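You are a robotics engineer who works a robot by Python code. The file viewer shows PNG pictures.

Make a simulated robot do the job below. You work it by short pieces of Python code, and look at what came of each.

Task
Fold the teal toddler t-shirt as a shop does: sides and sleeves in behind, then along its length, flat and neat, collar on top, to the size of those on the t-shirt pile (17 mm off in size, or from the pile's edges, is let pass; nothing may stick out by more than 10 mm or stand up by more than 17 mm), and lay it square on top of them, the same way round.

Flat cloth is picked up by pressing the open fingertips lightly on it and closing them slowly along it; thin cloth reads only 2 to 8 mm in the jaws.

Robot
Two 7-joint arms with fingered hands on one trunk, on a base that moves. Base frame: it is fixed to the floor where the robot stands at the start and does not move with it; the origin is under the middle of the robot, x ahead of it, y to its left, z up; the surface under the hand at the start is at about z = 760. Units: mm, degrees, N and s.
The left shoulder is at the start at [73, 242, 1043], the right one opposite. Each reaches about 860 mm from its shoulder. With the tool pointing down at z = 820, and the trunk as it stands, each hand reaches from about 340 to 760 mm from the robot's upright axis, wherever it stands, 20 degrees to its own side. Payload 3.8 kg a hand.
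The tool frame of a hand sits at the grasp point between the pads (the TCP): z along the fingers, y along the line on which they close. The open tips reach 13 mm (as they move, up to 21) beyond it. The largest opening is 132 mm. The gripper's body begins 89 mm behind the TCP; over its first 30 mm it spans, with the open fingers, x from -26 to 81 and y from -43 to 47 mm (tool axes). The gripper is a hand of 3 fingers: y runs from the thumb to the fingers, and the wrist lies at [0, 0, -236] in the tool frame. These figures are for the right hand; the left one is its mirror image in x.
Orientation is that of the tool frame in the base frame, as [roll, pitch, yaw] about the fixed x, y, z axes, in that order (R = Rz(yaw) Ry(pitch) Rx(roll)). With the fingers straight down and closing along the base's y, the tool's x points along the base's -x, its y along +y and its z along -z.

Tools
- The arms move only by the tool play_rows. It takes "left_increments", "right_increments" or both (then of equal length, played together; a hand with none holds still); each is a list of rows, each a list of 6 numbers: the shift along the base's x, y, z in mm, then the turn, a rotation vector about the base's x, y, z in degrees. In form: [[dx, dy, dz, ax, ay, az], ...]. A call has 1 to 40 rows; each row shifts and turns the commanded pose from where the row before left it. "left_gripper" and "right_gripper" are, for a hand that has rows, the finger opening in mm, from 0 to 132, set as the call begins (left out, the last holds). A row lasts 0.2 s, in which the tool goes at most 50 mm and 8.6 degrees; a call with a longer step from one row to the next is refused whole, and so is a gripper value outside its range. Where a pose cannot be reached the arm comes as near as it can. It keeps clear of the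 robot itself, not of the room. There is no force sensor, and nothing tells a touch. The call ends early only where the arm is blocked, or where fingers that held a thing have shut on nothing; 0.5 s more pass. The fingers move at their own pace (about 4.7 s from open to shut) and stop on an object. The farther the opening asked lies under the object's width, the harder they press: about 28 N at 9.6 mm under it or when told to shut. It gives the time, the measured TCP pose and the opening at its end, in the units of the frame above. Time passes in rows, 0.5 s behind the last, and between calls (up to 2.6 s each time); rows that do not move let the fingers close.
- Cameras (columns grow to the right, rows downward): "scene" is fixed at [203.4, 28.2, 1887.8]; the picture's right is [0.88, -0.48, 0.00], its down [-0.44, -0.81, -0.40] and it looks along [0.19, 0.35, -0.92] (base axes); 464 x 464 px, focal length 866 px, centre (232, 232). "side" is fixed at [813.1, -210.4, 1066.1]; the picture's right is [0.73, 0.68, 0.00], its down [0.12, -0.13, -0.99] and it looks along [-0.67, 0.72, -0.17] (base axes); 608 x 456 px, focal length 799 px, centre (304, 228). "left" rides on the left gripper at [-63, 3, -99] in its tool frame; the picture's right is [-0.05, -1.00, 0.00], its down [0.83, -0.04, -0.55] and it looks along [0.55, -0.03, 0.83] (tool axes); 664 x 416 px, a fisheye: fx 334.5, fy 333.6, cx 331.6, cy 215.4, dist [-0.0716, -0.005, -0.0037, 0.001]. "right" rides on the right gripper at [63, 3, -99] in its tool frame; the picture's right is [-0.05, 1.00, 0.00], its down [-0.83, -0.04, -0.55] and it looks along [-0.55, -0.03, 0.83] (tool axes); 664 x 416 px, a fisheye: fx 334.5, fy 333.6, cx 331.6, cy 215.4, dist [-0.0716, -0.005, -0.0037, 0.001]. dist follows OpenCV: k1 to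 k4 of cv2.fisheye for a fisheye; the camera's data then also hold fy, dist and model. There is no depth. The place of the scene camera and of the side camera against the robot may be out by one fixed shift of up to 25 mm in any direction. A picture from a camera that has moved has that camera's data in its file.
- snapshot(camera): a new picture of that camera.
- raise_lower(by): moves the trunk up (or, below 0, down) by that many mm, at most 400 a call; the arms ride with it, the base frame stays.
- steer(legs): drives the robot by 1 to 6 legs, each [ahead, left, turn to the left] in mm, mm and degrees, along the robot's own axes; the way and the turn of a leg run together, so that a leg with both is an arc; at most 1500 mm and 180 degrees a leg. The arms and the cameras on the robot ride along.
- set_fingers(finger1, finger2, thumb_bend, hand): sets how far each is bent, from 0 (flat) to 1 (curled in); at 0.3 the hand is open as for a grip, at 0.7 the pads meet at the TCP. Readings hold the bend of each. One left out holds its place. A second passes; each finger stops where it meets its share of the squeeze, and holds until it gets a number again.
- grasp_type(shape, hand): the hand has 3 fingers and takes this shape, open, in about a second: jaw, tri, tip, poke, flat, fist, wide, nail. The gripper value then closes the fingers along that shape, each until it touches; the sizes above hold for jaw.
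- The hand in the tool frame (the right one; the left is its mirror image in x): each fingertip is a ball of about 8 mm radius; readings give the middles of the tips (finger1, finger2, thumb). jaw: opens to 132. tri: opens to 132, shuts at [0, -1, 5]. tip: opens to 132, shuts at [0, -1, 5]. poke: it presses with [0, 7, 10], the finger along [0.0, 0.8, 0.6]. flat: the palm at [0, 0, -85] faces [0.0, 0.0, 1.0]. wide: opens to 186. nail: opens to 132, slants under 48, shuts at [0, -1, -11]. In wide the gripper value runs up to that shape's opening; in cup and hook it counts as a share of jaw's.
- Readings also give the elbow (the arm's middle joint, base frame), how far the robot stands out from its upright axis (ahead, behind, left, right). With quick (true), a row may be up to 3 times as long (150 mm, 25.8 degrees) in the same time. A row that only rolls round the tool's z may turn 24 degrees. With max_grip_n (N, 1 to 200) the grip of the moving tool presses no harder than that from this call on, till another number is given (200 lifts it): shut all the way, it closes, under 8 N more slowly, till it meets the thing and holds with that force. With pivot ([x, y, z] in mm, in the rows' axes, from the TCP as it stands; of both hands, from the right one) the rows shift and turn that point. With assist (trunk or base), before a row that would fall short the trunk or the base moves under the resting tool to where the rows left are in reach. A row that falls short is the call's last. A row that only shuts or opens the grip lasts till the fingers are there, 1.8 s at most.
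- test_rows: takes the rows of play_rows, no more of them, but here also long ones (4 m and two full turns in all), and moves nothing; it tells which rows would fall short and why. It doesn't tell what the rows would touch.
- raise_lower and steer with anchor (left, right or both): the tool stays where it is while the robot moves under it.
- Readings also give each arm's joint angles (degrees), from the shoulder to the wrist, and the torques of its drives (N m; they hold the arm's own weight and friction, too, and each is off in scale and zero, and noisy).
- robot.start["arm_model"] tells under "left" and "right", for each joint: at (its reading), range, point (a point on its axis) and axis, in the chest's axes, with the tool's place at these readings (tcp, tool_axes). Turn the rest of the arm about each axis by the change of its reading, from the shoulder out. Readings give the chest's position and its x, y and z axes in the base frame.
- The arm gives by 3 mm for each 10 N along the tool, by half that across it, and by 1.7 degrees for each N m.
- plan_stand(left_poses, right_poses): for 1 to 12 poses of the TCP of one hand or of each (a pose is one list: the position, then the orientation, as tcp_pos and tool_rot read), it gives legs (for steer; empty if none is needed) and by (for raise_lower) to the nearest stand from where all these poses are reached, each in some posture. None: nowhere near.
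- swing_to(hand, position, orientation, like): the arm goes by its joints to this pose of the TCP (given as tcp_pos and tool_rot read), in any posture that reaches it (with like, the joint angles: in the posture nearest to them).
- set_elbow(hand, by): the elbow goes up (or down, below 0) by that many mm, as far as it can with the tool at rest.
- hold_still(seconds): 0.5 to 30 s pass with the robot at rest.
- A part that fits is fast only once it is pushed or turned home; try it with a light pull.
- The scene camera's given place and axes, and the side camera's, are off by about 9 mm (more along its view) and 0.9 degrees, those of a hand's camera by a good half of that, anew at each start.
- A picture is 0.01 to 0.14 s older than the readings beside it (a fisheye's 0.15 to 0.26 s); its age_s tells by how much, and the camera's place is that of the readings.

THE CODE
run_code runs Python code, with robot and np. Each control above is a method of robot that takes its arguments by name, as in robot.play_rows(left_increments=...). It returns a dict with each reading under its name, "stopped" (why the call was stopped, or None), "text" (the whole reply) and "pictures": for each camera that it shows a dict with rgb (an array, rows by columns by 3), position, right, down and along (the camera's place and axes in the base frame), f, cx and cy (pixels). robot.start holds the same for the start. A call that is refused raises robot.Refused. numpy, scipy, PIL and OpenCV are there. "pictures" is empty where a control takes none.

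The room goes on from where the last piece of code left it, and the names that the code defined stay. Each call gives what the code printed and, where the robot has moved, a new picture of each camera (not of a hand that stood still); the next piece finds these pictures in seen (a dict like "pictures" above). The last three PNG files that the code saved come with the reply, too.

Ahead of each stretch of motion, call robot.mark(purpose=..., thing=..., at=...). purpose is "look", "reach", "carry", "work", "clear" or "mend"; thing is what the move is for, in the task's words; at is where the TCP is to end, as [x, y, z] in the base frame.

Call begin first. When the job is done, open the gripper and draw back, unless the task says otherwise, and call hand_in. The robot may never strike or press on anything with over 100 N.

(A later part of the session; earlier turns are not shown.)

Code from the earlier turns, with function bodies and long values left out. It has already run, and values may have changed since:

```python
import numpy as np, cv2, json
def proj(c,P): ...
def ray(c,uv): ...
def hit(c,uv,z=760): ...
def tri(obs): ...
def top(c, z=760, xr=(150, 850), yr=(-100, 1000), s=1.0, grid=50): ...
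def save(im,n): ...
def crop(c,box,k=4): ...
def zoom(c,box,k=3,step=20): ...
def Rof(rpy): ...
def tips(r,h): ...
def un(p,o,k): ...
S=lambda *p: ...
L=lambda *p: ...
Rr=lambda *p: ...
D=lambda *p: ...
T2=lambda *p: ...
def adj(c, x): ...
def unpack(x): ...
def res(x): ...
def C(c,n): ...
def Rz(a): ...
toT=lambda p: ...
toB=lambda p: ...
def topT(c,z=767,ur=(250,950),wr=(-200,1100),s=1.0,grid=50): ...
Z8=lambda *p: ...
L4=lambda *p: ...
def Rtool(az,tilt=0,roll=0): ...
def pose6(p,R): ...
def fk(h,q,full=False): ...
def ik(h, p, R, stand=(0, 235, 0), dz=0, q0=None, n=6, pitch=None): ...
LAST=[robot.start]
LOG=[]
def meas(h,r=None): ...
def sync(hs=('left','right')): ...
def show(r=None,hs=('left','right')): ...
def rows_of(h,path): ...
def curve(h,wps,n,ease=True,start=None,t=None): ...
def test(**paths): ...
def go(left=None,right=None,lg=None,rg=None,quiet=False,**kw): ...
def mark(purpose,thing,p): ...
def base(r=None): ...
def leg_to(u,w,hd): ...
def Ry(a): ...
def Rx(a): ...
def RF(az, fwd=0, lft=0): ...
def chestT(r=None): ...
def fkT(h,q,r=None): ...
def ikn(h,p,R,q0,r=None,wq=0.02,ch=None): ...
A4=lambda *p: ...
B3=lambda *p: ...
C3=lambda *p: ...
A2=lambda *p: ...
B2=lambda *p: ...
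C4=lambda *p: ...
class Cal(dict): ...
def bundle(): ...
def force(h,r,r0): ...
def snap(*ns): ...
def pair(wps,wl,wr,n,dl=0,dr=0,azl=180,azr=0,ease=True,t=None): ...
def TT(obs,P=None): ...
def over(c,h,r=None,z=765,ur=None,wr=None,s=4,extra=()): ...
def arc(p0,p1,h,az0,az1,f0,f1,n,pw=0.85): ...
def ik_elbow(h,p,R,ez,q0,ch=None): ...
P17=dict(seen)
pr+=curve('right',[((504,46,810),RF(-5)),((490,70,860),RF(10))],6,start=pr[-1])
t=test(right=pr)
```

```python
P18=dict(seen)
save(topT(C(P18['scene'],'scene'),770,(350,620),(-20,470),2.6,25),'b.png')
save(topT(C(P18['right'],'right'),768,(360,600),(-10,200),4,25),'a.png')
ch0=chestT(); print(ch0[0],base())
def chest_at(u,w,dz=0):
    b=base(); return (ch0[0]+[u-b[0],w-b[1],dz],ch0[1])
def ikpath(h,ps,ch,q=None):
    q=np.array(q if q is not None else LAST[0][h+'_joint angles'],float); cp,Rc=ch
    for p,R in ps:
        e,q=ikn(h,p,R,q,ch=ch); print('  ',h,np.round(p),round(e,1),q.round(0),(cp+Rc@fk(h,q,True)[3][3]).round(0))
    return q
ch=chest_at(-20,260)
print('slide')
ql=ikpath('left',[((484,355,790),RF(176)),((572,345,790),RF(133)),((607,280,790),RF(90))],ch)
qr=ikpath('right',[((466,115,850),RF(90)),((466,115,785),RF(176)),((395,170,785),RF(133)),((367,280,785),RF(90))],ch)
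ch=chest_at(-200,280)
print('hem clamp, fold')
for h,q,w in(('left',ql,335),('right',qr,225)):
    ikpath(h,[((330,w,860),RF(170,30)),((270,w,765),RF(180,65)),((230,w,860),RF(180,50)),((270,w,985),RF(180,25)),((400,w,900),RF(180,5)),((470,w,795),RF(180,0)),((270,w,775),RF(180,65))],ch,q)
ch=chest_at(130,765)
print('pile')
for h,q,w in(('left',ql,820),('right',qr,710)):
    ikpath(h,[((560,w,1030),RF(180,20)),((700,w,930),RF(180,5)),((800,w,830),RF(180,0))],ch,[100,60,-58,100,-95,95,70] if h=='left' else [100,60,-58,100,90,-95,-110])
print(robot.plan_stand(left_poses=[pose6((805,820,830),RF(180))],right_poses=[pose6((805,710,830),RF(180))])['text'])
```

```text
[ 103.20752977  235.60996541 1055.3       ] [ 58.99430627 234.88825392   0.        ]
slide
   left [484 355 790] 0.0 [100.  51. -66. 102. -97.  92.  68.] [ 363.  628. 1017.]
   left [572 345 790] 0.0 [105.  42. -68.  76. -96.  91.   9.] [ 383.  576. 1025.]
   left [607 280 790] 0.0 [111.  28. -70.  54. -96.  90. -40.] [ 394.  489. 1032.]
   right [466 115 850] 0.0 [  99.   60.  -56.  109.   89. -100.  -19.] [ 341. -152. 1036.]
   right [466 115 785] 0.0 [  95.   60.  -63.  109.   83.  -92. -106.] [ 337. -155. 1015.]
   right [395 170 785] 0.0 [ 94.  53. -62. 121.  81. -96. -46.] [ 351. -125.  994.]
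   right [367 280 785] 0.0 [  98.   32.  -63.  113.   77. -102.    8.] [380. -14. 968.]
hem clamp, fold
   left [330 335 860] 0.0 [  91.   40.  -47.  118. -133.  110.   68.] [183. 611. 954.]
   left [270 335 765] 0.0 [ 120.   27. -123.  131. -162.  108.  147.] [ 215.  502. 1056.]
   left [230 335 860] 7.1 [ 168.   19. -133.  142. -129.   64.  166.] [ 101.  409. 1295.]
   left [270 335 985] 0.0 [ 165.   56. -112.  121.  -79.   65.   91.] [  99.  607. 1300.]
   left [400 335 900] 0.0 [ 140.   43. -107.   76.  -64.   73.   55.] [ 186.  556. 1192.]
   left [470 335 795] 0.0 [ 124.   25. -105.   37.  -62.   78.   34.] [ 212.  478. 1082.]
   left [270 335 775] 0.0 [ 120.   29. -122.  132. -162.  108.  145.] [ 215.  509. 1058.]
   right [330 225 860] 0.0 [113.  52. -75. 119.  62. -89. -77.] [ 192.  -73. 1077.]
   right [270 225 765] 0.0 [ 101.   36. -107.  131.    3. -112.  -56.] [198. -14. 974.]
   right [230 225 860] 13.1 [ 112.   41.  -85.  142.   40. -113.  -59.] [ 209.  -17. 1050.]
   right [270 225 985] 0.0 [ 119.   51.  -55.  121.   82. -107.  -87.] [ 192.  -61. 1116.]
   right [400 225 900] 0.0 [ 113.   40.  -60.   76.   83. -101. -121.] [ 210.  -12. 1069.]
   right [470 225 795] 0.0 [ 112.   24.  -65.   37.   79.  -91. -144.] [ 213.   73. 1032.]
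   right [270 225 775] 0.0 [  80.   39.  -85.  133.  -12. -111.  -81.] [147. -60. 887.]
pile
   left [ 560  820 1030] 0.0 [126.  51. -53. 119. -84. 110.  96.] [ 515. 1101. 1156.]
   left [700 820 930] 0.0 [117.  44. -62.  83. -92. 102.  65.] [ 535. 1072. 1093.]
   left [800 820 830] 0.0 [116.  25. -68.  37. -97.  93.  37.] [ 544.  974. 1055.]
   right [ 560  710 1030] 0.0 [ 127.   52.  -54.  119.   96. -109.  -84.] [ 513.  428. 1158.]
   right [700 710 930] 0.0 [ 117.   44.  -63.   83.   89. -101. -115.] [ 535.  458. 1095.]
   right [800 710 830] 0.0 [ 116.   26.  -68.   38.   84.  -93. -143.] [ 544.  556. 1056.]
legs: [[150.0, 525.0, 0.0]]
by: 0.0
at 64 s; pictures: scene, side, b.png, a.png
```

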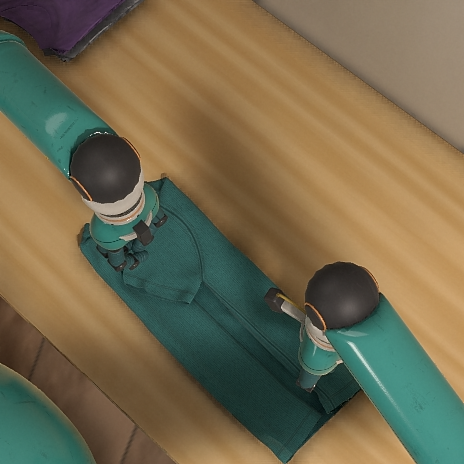

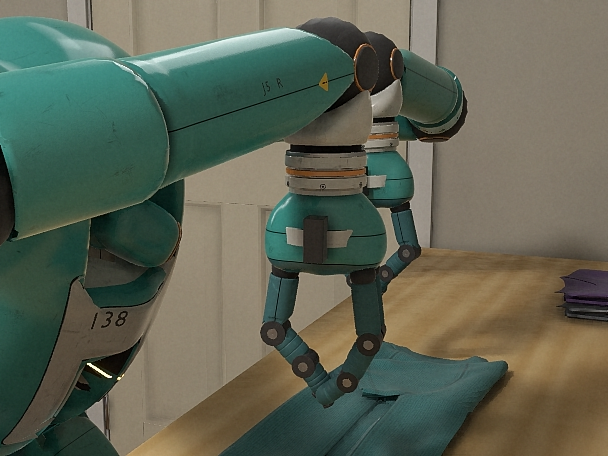

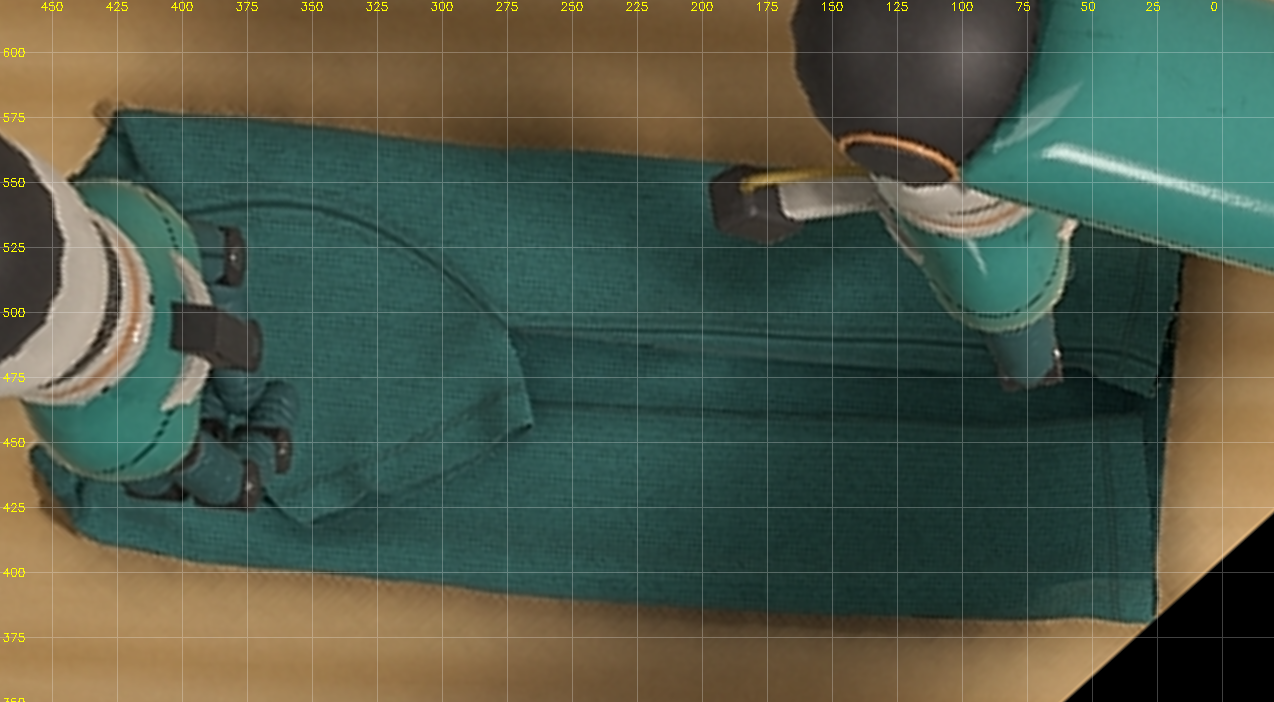

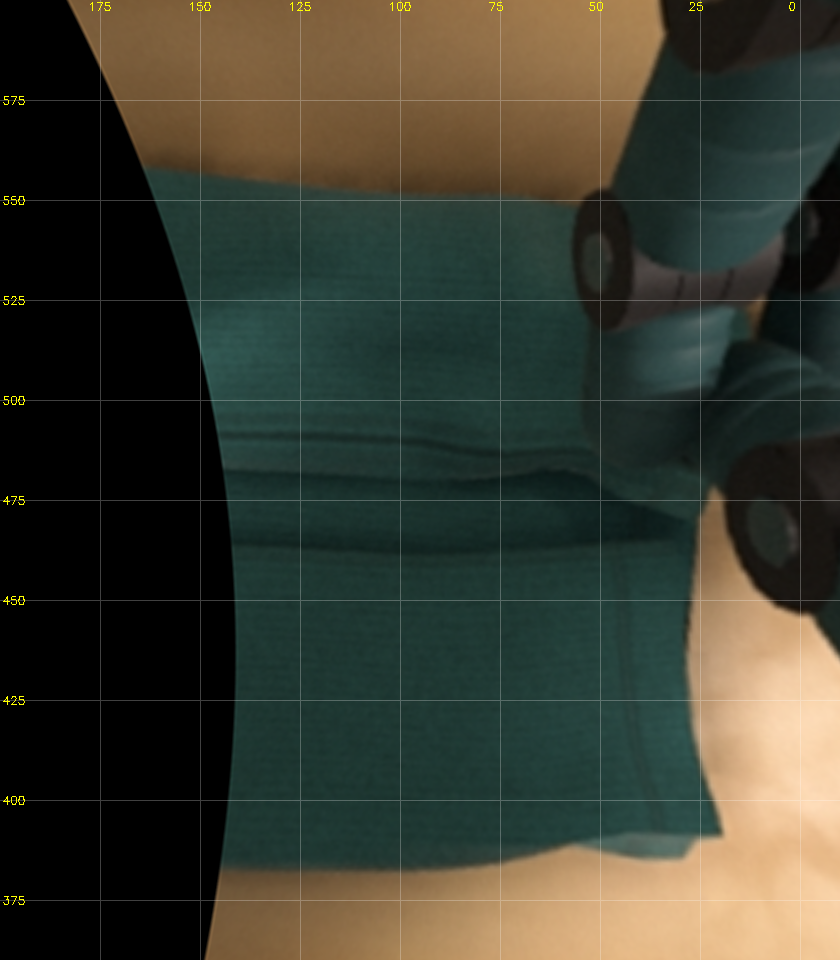

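```python
mark('reach','teal toddler t-shirt',(486,355,790))
r=robot.steer(legs=[leg_to(-25,255,0)]); LAST[0]=r; LOG.append(r); sync(); print(base(),r['stopped'])
Cs=np.array([477,235.]); Ce=np.array([475,280.]); A0=4.5
def slide_pose(s,off,z):
    a=A0+(90-A0)*s; d=np.array([np.sin(np.radians(a)),np.cos(np.radians(a))])
    c=Cs+(Ce-Cs)*s
    return (np.r_[c+d*off,z],RF(180-a))
pl=curve('left',[((460,357,845),RF(175.3)),slide_pose(0,120,800)],23)
pr=curve('right',[((445,105,848),RF(90)),((466,114,815),RF(165)),slide_pose(0,-120,794)],23,t=[0,80,155,172])
print(np.abs(np.array(rows_of('right',pr))[:,3:]).max())
sl=[slide_pose(s,120,783) for s in (0,.25,.5,.75,1)]; sr=[slide_pose(s,-120,776) for s in (0,.25,.5,.75,1)]
t=test(left=pl+sl,right=pr+sr)
```

```text
[-2.56574862e+01  2.56972729e+02  2.00000000e-01] None
9.063944906472445
every row is in reach
left fingertips at the last pose, as now bent (base frame): [[473.0, 475.0, 778.0], [450.0, 468.0, 778.0], [465.0, 461.0, 782.0]]
right fingertips at the last pose, as now bent (base frame): [[226.0, 383.0, 772.0], [248.0, 391.0, 773.0], [239.0, 383.0, 776.0]]
at 66 s; pictures: scene, right, left, side
```

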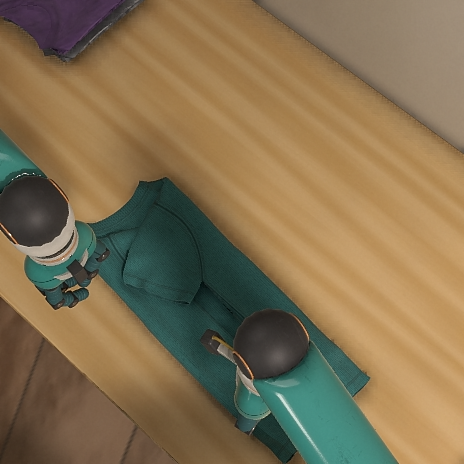

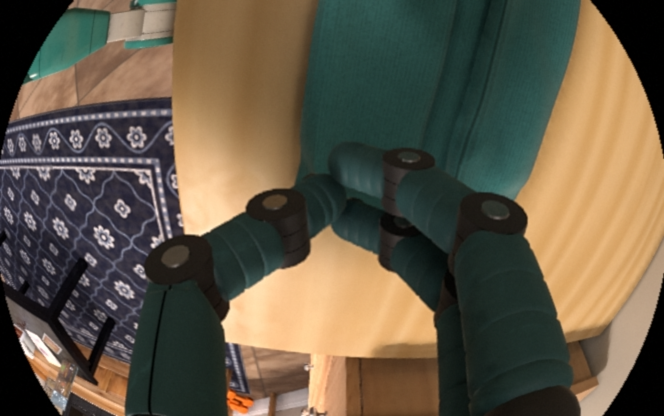

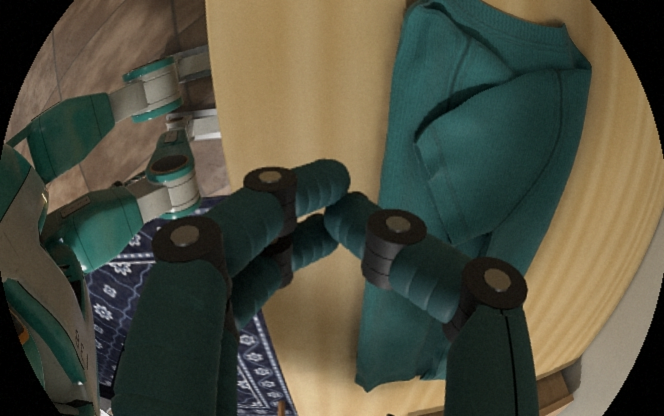

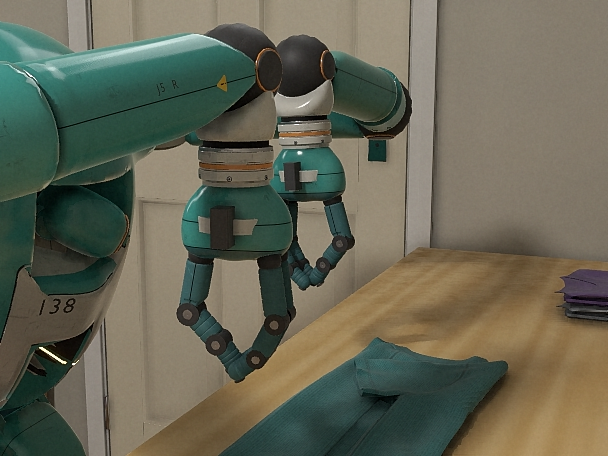

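```python
P19=dict(seen)
pl=curve('left',[((460,357,850),RF(175.3)),slide_pose(0,120,803)],25)
pr=curve('right',[((445,105,850),RF(90)),((466,114,820),RF(165)),slide_pose(0,-120,797)],25,t=[0,80,155,170])
print(np.abs(np.array(rows_of('right',pr))[:,3:]).max())
R20=go(pl,pr,103,103); print(toT(R20['left_elbow']),toT(R20['right_elbow']))
```

```text
8.10535494128074
t 71.4 stopped None
  left [485.9 354.8 802.5] err [-0.6  0.2 -0.5] [ 0.1 -0.1 -0.2] w 103.5 q [100.0, 51.0, -63.0, 100.0, -96.0, 94.0, 66.0] tips [[-11.7, 60.0, 5.0], [12.5, 59.2, 4.6], [0.0, -60.3, 3.4]]
  right [467.9 115.3 796.4] err [ 0.3 -0.  -0.6] [-0.2  0.1  0.3] w 104.2 q [94.0, 57.0, -59.0, 107.0, 83.0, -96.0, -106.0] tips [[11.7, 59.3, 6.3], [-12.6, 59.8, 5.2], [-0.2, -61.1, 4.0]]
[ 358.20264525  624.23335776 1018.8       ] [ 335.57288071 -150.76492209 1009.        ]
at 71 s; pictures: scene, right, left, side
```

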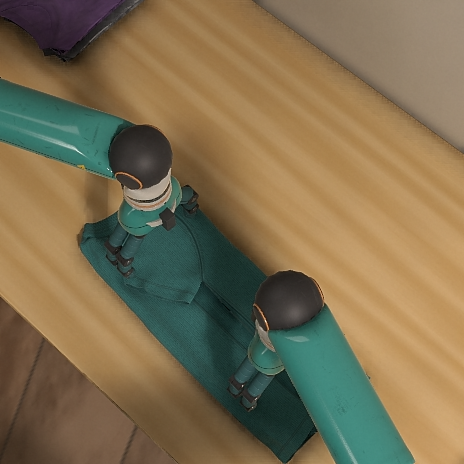

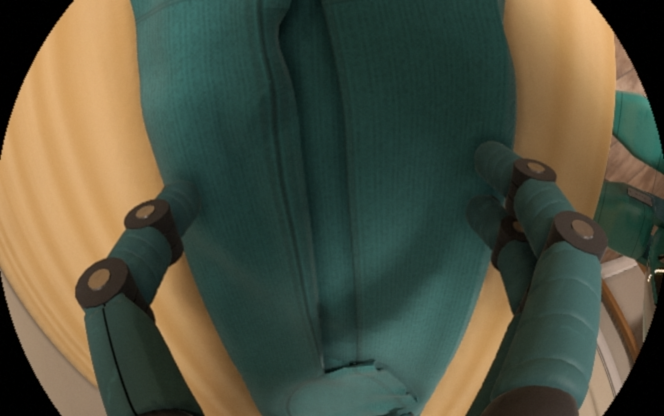

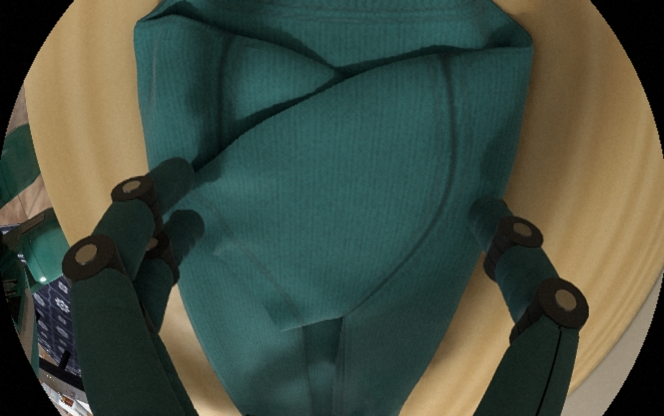

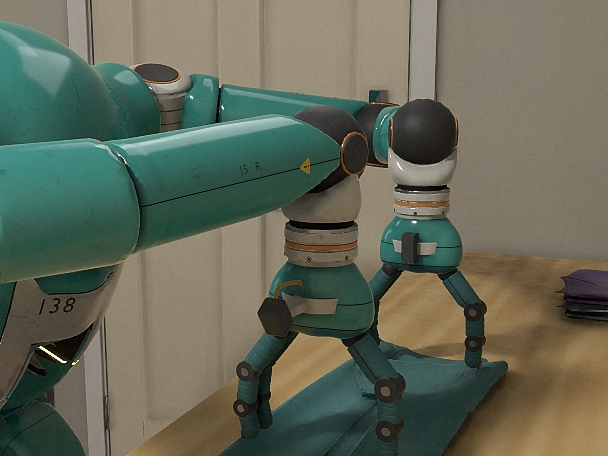

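```python
mark('work','teal toddler t-shirt',(595,280,782))
ra=go(curve('left',[slide_pose(0,120,782)],5),curve('right',[slide_pose(0,-120,775)],5))
for h in('left','right'): print(h,[np.round(v,2) for v in force(h,ra,R20)])
```

```text
t 72.8 stopped None
  left [485.7 355.  781.5] err [-0.7  0.4 -0.5] [-0.  -0.1 -0.2] w 103.5 q [98.0, 51.0, -64.0, 100.0, -98.0, 93.0, 65.0] tips [[-11.7, 60.0, 5.0], [12.5, 59.2, 4.6], [0.3, -61.2, 3.6]]
  right [467.6 115.5 776.3] err [0.  0.2 1.3] [-0.2  0.   0.2] w 104.2 q [92.0, 57.0, -60.0, 107.0, 81.0, -94.0, -107.0] tips [[11.7, 59.3, 6.3], [-12.6, 59.8, 5.2], [-0.2, -61.1, 4.0]]
left [array([-0.69, -0.51,  1.28]), array([-0.24,  0.22, -0.67, -0.55,  0.08,  0.06, -0.04])]
right [array([-0.56, -0.38,  3.14]), array([-1.12, -0.35, -0.81, -0.27, -0.07,  0.1 , -0.04])]
at 73 s; pictures: scene, right, left, side
```

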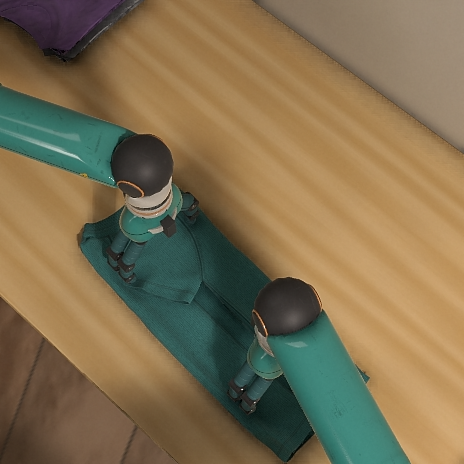

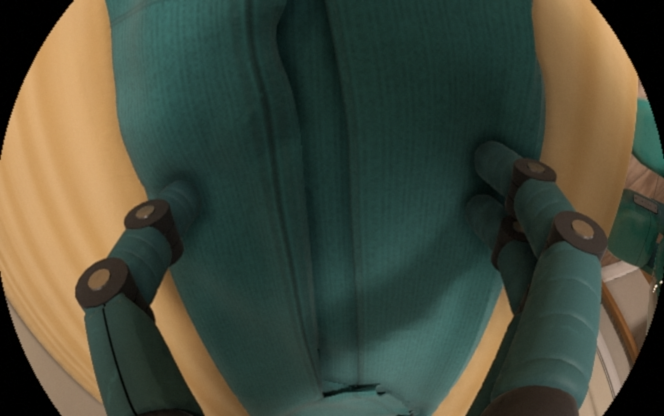

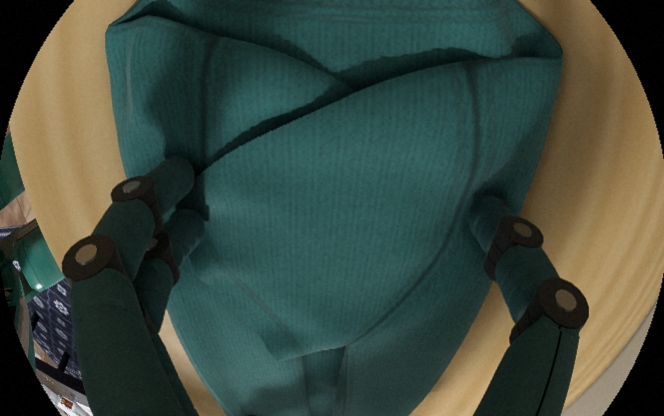

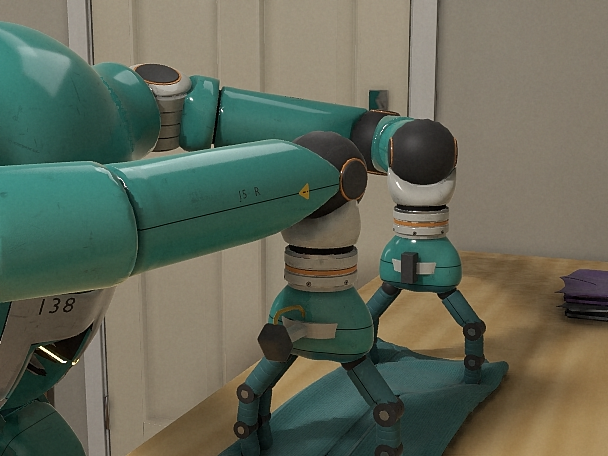

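```python
ra=go(curve('left',[slide_pose(0,120,778)],2,False),curve('right',[slide_pose(0,-120,774)],2,False),quiet=True)
fz={h:force(h,ra,R20)[0] for h in('left','right')}; print(fz); show()
def slide(s0,s1,n,zl,zr):
    k=np.arange(n)+.5; v=np.minimum(1,np.minimum(k,n-k)/2.5); ss=s0+(s1-s0)*np.cumsum(v)/v.sum()
    return go([slide_pose(s,120,zl) for s in ss],[slide_pose(s,-120,zr) for s in ss])
if meas('left')[0][2]-778>0.8: slide(0,0.33,9,778,774)
```

```text
{'left': array([0.03317456, 1.25680454, 3.69072981]), 'right': array([ 0.23994244, -0.1882122 ,  3.06977846])}
t 75.2 stopped None
  left [486.3 354.8 780. ] err [-0.1  0.2  2. ] [ 0.   0.  -0.2] w 103.6 q [98.0, 50.0, -64.0, 100.0, -98.0, 92.0, 65.0] tips [[-11.7, 60.0, 5.0], [11.6, 60.2, 4.7], [0.3, -61.2, 3.6]]
  right [467.6 115.7 775.5] err [-0.   0.3  1.5] [-0.2  0.   0.2] w 103.3 q [92.0, 57.0, -60.0, 107.0, 80.0, -94.0, -107.0] tips [[12.4, 58.9, 5.7], [-12.3, 59.0, 4.8], [-0.2, -61.1, 4.0]]
t 77.5 stopped None
  left [540.4 350.6 779.9] err [-0.8 -0.2  1.9] [-0.   0.4 -0.1] w 103.5 q [102.0, 46.0, -66.0, 84.0, -98.0, 91.0, 28.0] tips [[-11.7, 60.0, 5.0], [11.7, 59.0, 5.1], [0.0, -59.5, 4.4]]
  right [411.7 149.  776.1] err [0.2 0.1 2.1] [ 0.  -0.1  0.4] w 103.4 q [92.0, 54.0, -60.0, 117.0, 79.0, -96.0, -66.0] tips [[12.1, 59.4, 4.2], [-12.4, 60.3, 5.4], [0.1, -60.7, 4.6]]
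at 77 s; pictures: scene, right, left, side
```

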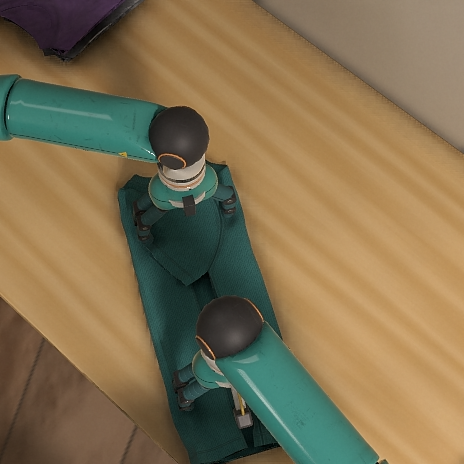

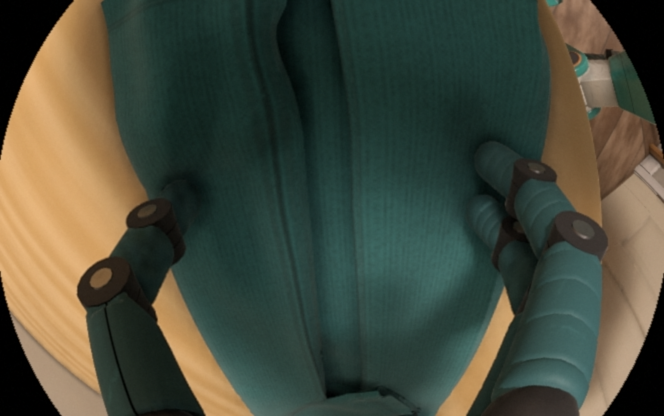

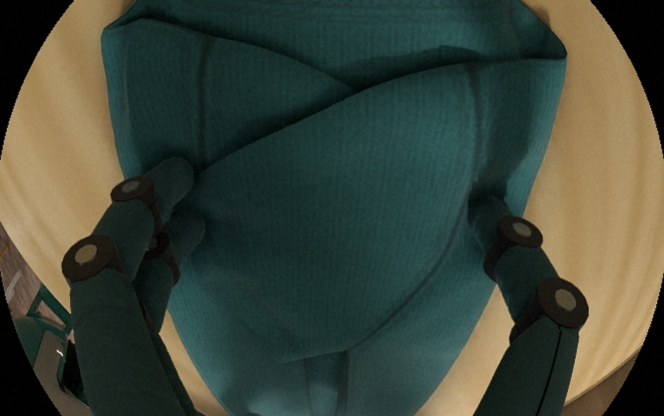

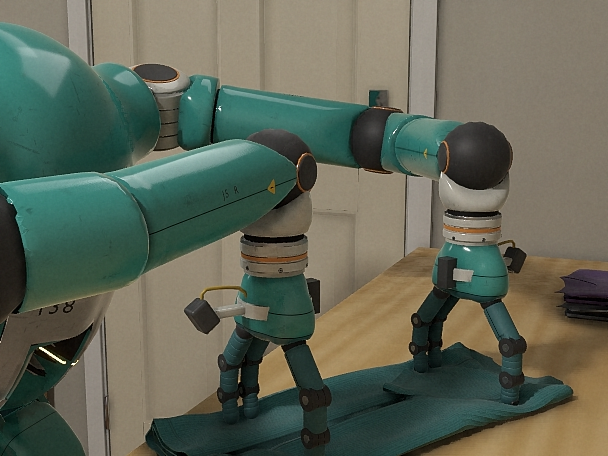

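```python
r=slide(0.33,1,14,778,774); print(toT(r['left_elbow']),toT(r['right_elbow']))
```

```text
t 80.8 stopped None
  left [594.5 280.4 779.8] err [-0.5  0.4  1.8] [-0.2 -0.1  0.2] w 103.1 q [109.0, 30.0, -70.0, 58.0, -97.0, 89.0, -38.0] tips [[-11.7, 60.0, 5.0], [11.7, 59.0, 5.1], [0.0, -59.5, 4.4]]
  right [354.5 279.3 775.7] err [-0.5 -0.7  1.7] [-0.1  0.2  0.2] w 102.7 q [100.0, 33.0, -68.0, 113.0, 78.0, -98.0, 10.0] tips [[12.1, 59.4, 4.2], [-11.7, 59.1, 5.0], [0.1, -60.7, 4.6]]
[ 387.2046363   496.61794131 1024.        ] [377.31384184 -15.90832357 979.1       ]
at 81 s; pictures: scene, right, left, side
```

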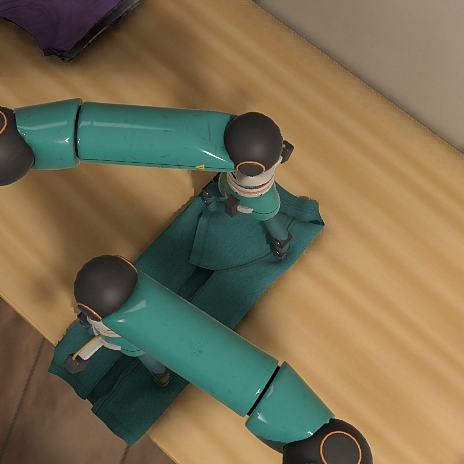

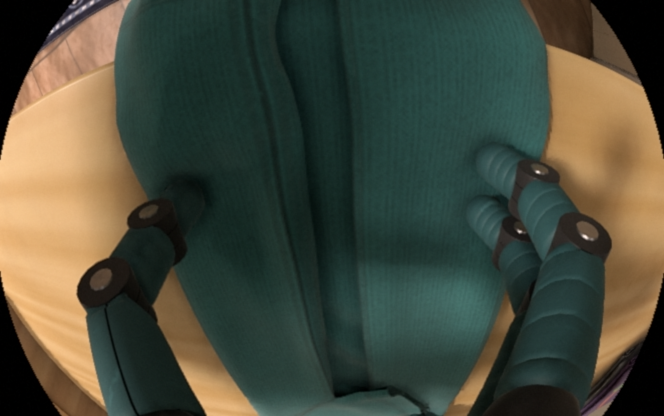

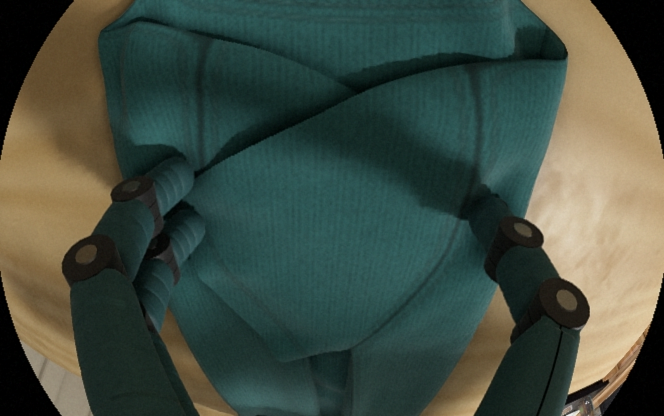

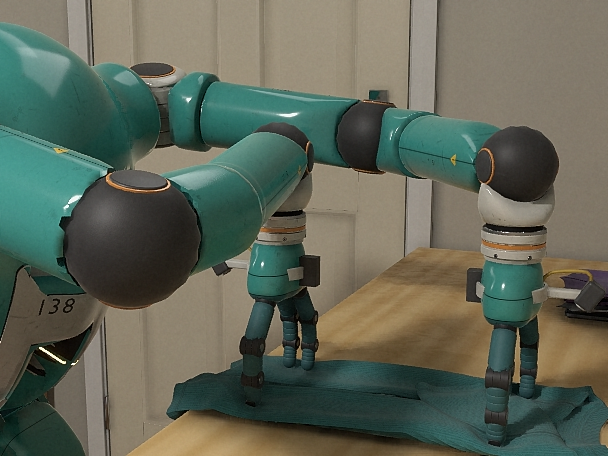

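```python
P21=dict(seen)
save(topT(C(P21['scene'],'scene'),768,(220,740),(130,430),2,25),'b.png')
save(zoom(P21['side'],(150,340,608,456),3),'a.png')
print(TT({'scene':(131,445),'side':(168,415)},P21),TT({'scene':(325,225),'side':(607,440)},P21))
```

```text
(array([268.1, 193.1, 751.3]), array([0.7, 0.9])) (array([678.9, 200.6, 790.3]), array([ 8.5, 14.9]))
at 81 s; pictures: b.png, a.png
```

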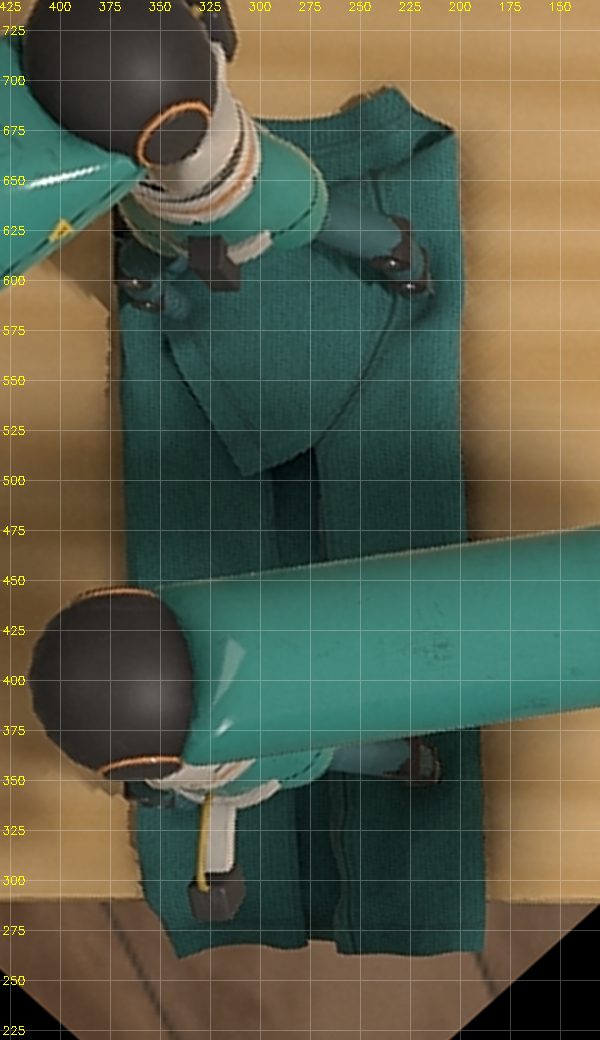

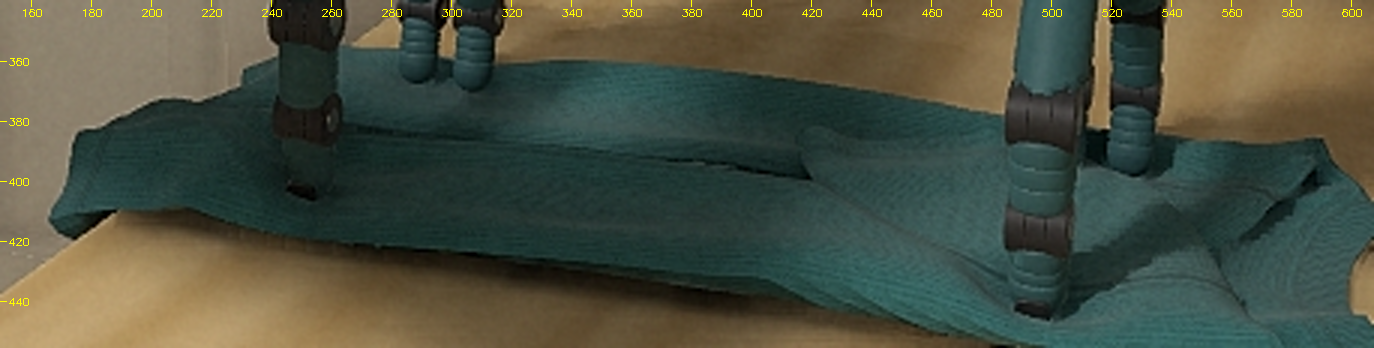

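```python
pl=curve('left',[((588,275,778),RF(88))],3); pr=curve('right',[((348,284,774),RF(88))],3)
go(pl,pr,quiet=True)
mark('clear','teal toddler t-shirt',(570,300,860))
pl=curve('left',[((588,275,815),RF(88)),((565,305,865),RF(110))],7); pr=curve('right',[((348,284,810),RF(88)),((375,250,860),RF(110))],7)
t=test(left=pl,right=pr)
r=go(pl,pr); print(toT(r['left_elbow']),toT(r['right_elbow']))
mark('reach','teal toddler t-shirt',(275,330,765))
r=robot.steer(legs=[leg_to(-215,278,0)]); LAST[0]=r; LOG.append(r); sync(); print(base(),r['stopped']); show()
```

```text
every row is in reach
left fingertips at the last pose, as now bent (base frame): [[398.0, 533.0, 860.0], [380.0, 517.0, 860.0], [466.0, 433.0, 860.0]]
right fingertips at the last pose, as now bent (base frame): [[220.0, 401.0, 854.0], [238.0, 417.0, 855.0], [307.0, 317.0, 856.0]]
t 83.8 stopped None
  left [565.4 305.  864.7] err [ 0.4  0.  -0.3] [ 0.4 -0.1  0.1] w 103.1 q [113.0, 39.0, -66.0, 73.0, -93.0, 98.0, -11.0] tips [[-11.7, 60.0, 5.0], [12.7, 58.3, 5.6], [-0.6, -60.2, 3.7]]
  right [374.6 250.2 860.4] err [-0.4  0.2  0.4] [ 0.2  0.2 -0. ] w 103.7 q [109.0, 40.0, -62.0, 114.0, 91.0, -100.0, -13.0] tips [[12.2, 58.5, 5.2], [-12.4, 60.4, 4.3], [0.0, -59.4, 4.5]]
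[ 385.62821956  539.6524032  1063.8       ] [ 382.85872757  -44.53094124 1043.2       ]
[-210.71404114  276.86547792   -0.5       ] None
t 85.7 stopped None
  left [376.9 324.6 865. ] err [0. 0. 0.] [0. 0. 0.] w 103.1 q [113.0, 39.0, -66.0, 73.0, -92.0, 98.0, -11.0] tips [[-11.7, 60.0, 5.0], [12.7, 58.3, 5.6], [-0.6, -60.2, 3.7]]
  right [186.3 270.5 860.2] err [0. 0. 0.] [0. 0. 0.] w 103.7 q [109.0, 40.0, -62.0, 114.0, 91.0, -100.0, -13.0] tips [[12.2, 58.5, 5.2], [-12.4, 60.4, 4.3], [0.0, -59.4, 4.5]]
at 86 s; pictures: scene, right, left, side
```

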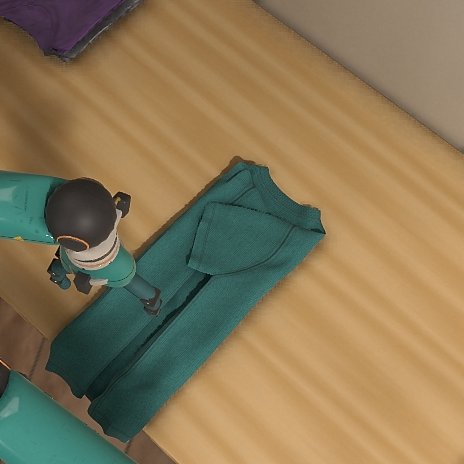

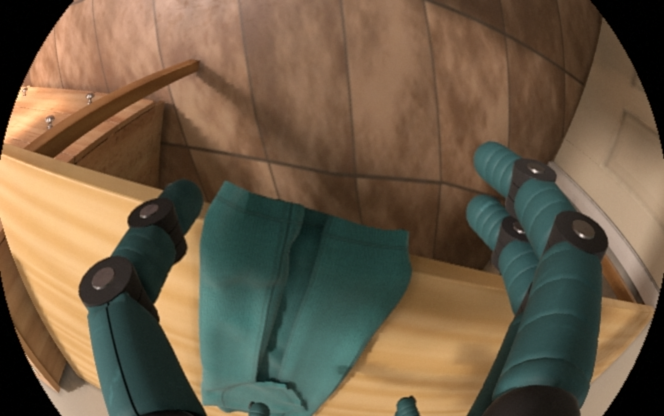

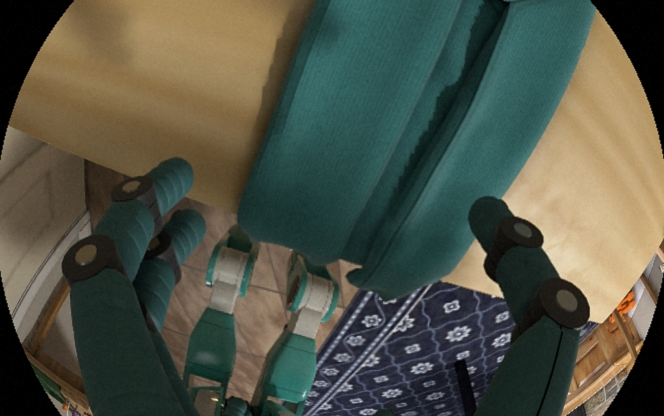

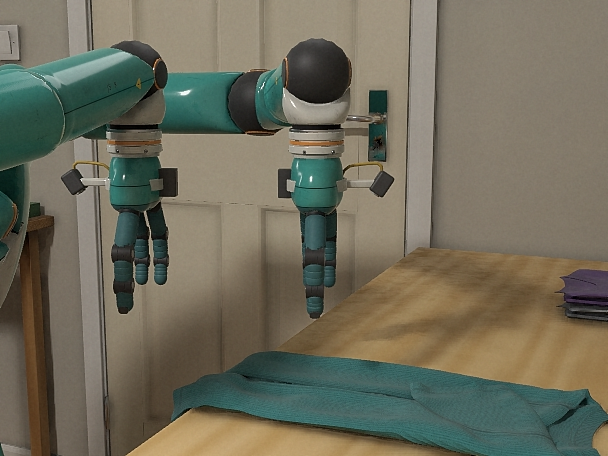

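```python
P22=dict(seen)
save(zoom(P22['right'],(170,150,450,330),4),'a.png')
save(zoom(P22['scene'],(20,310,190,464),6),'b.png')
save(zoom(P22['side'],(150,330,350,456),5),'c.png')
```

```text
at 86 s; pictures: a.png, b.png, c.png
```

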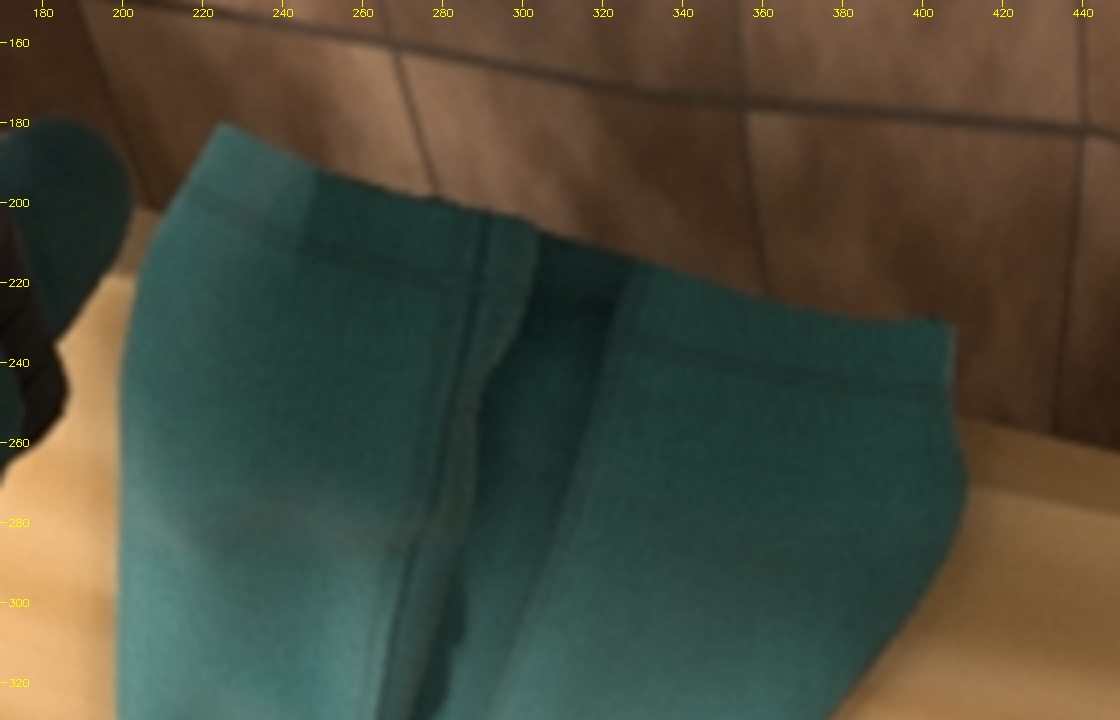

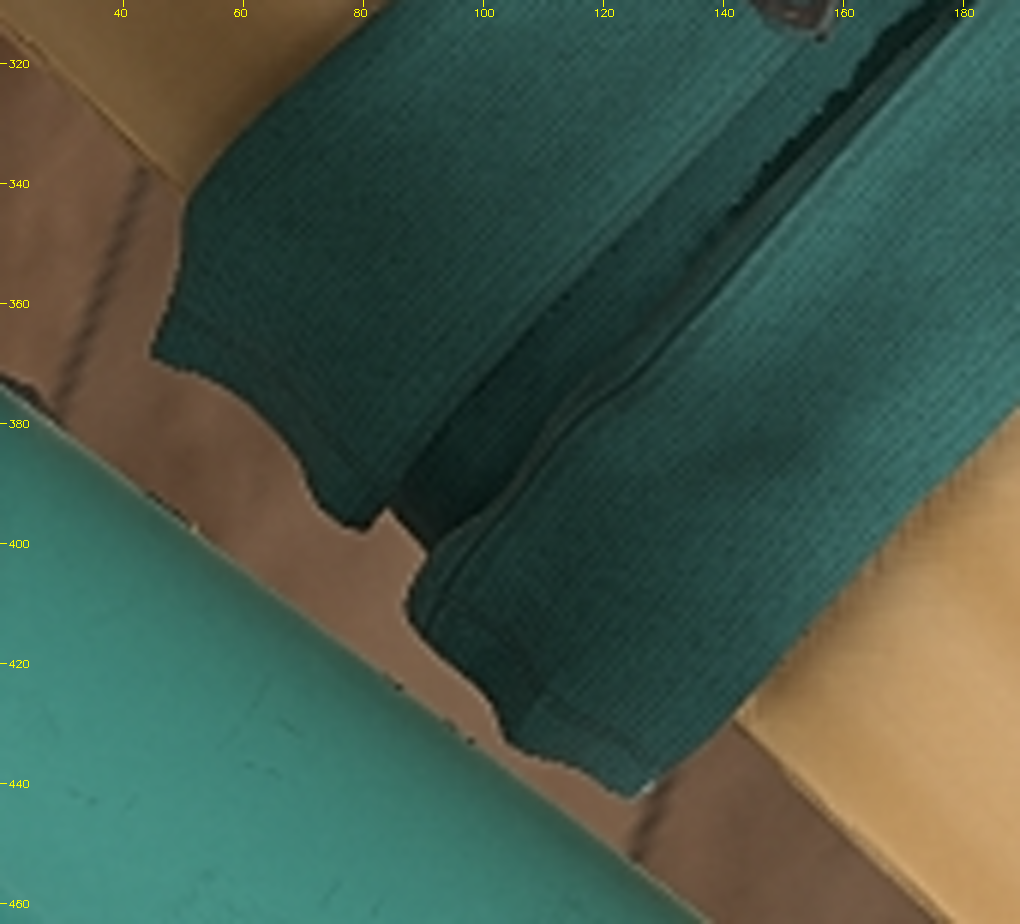

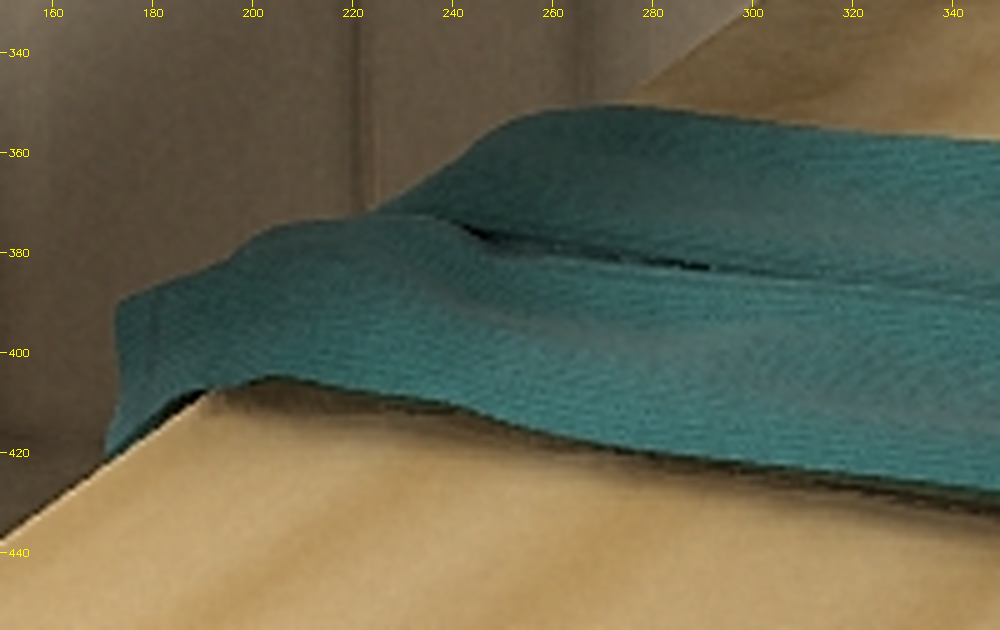

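```python
for nm,o in {'R corner':{'right':(225,180),'scene':(124,442)},'L corner':{'right':(408,231),'scene':(45,369)},'flap1':{'right':(331,214),'scene':(80,398)},'flap2':{'right':(304,208),'scene':(87,411)},'body':{'right':(315,211),'scene':(87,397)},'flap2b':{'right':(290,202),'scene':(90,416),'side':(173,391)}}.items(): print(nm,TT(o,P22))
cr=C(P22['right'],'right'); cl=C(P22['left'],'left'); csn=C(P22['scene'],'scene'); csd=C(P22['side'],'side')
for z in (757,762): print('edge r',z,[toT(hit(cr,uv,z)).round(1) for uv in [(197,219),(412,271),(449,277),(100,187)]])
for z in (762,): print('edge l',z,[toT(hit(cl,uv,z)).round(1) for uv in [(236,212),(445,281),(100,165)]], 'scene',[toT(hit(csn,uv,z)).round(1) for uv in [(50,341),(142,429)]],'side',[toT(hit(csd,uv,z)).round(1) for uv in [(191,408),(150,438),(300,330)]])
print('lower edge',[toT(hit(cr,uv,z)).round(1) for z in (735,740) for uv in [(410,254),(449,262)]])
save(topT(csn,768,(220,740),(130,430),2,25),'b.png')
```

```text
R corner (array([264.5, 204.1, 740.5]), array([0.3, 0.2]))
L corner (array([261.4, 352.8, 749. ]), array([1.5, 0.9]))
flap1 (array([266.4, 289.9, 745.3]), array([1.6, 0.9]))
flap2 (array([260.1, 267.4, 756.3]), array([1.9, 1. ]))
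body (array([273.1, 281.8, 738.7]), array([3.3, 1.9]))
flap2b (array([251.9, 253.6, 758.5]), array([ 8.5,  5.4, 11.9]))
edge r 757 [array([296.1, 188.3, 757. ]), array([294.4, 372.3, 757. ]), array([292.3, 410.1, 757. ]), array([293.2,  86.2, 757. ])]
edge r 762 [array([292. , 189.9, 762. ]), array([290.4, 369.4, 762. ]), array([288.3, 406.2, 762. ]), array([289.2,  90.3, 762. ])]
edge l 762 [array([289. , 366.7, 762. ]), array([287.3, 182.5, 762. ]), array([286.2, 494.6, 762. ])] scene [array([292.3, 370.8, 762. ]), array([291.1, 194.2, 762. ])] side [array([294.5, 196.8, 762. ]), array([296.1, 119.9, 762. ]), array([291.5, 488.4, 762. ])]
lower edge [array([293.3, 373.9, 735. ]), array([291.8, 416.4, 735. ]), array([289.7, 371.2, 740. ]), array([288.3, 412.8, 740. ])]
at 86 s; pictures: b.png
```

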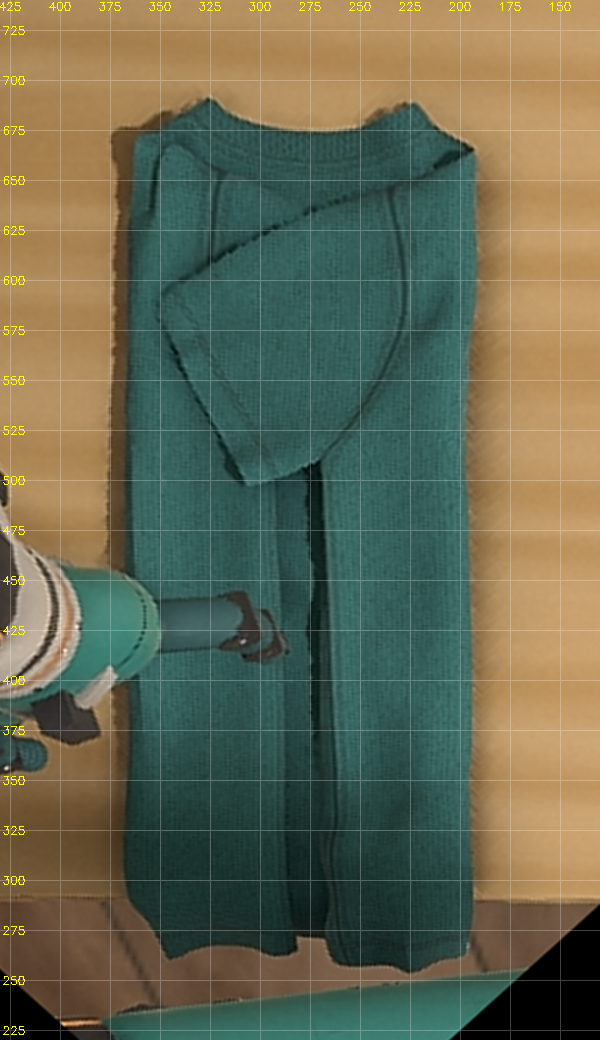

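```python
def atF(u,w,z,f,g,az=180):
    R=RF(az,f); return (np.array([u,w,z],float)-R@np.array([0,g,5.]),R)
WL,WR=332,224
F=62
def seq(w): return [atF(236,w,718,F,43),atF(283,w,719,F,43),atF(277,w,738,F,43),atF(275,w,764,F,43),atF(275,w,764,F,7),((255,w,860),RF(180,45)),((250,w,960),RF(180,25)),((350,w,890),RF(180,10)),((440,w,800),RF(180,0))]
pl=curve('left',[((290,335,860),RF(150,20)),((235,WL,815),RF(175,48)),seq(WL)[0]],16)
pr=curve('right',[((200,225,850),RF(150,20)),((222,WR,812),RF(175,48)),seq(WR)[0]],16)
print([np.linalg.norm(np.array(rows_of(h,p))[:,3:],axis=1).max() for h,p in (('left',pl),('right',pr))])
t=test(left=pl+seq(WL)[1:],right=pr+seq(WR)[1:])
for h,p,w in(('left',pl,WL),('right',pr,WR)): ikpath(h,p[3::4]+seq(w)[1:],chestT())
```

```text
[np.float64(8.0685592959865), np.float64(8.086733993906579)]
every row is in reach
left fingertips at the last pose, as now bent (base frame): [[240.0, 454.0, 794.0], [249.0, 431.0, 793.0], [357.0, 483.0, 795.0]]
right fingertips at the last pose, as now bent (base frame): [[286.0, 329.0, 795.0], [277.0, 352.0, 795.0], [394.0, 381.0, 796.0]]
   left [343. 330. 864.] 0.0 [110.  46. -64.  93. -97.  94.  14.] [ 188.  605. 1057.]
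   left [283. 335. 859.] 0.0 [ 103.   50.  -61.  120. -114.   99.   62.] [ 177.  632. 1030.]
   left [235. 332. 817.] 0.0 [  93.   42.  -75.  140. -154.  113.   99.] [170. 611. 959.]
   left [252. 332. 758.] 0.0 [ 118.   30. -121.  131. -162.  106.  144.] [ 202.  512. 1047.]
   left [299. 332. 759.] 0.0 [ 121.   33. -122.  125. -162.   96.  141.] [ 202.  526. 1069.]
   left [293. 332. 778.] 0.0 [ 123.   34. -120.  128. -160.   98.  141.] [ 201.  528. 1083.]
   left [291. 332. 804.] 0.0 [ 126.   36. -118.  132. -157.   98.  140.] [ 199.  533. 1103.]
   left [274. 332. 773.] 0.0 [ 121.   32. -121.  130. -160.  102.  143.] [ 202.  520. 1072.]
   left [255 332 860] 0.0 [ 134.   47. -104.  138. -130.   87.  128.] [ 177.  580. 1168.]
   left [250 332 960] 0.0 [140.  58. -86. 124. -91.  83.  97.] [ 143.  629. 1210.]
   left [350 332 890] 0.0 [128.  50. -87.  93. -85.  80.  71.] [ 178.  600. 1147.]
   left [440 332 800] 0.0 [118.  31. -87.  48. -80.  83.  42.] [ 202.  510. 1069.]
   right [190. 247. 859.] 0.0 [ 109.   44.  -64.  121.   86. -101.  -24.] [ 189.  -41. 1051.]
   right [202. 225. 848.] 0.0 [111.  48. -71. 134.  70. -99. -44.] [ 183.  -63. 1062.]
   right [221. 224. 814.] 0.0 [ 112.   42.  -94.  141.   36. -106.  -50.] [ 193.  -26. 1048.]
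   right [252. 224. 758.] 0.0 [ 109.   34. -112.  131.   11. -109.  -48.] [ 194.    5. 1007.]
   right [299. 224. 759.] 0.0 [ 111.   37. -112.  125.   12.  -99.  -50.] [ 195.   -9. 1025.]
   right [293. 224. 778.] 0.0 [ 113.   38. -110.  128.   14. -101.  -51.] [ 195.  -11. 1037.]
   right [291. 224. 804.] 0.0 [ 115.   40. -108.  131.   17. -102.  -52.] [ 195.  -15. 1054.]
   right [274. 224. 773.] 0.0 [ 111.   36. -111.  130.   13. -105.  -49.] [ 195.   -4. 1026.]
   right [255 224 860] 0.0 [122.  48. -92. 138.  47. -95. -60.] [ 184.  -46. 1113.]
   right [250 224 960] 0.0 [129.  56. -72. 124.  85. -93. -83.] [ 161.  -75. 1165.]
   right [350 224 890] 0.0 [ 120.   48.  -75.   92.   89.  -88. -109.] [ 184.  -47. 1110.]
   right [440 224 800] 0.0 [ 115.   29.  -77.   47.   91.  -87. -138.] [ 200.   46. 1051.]
at 86 s; pictures: scene, side
```

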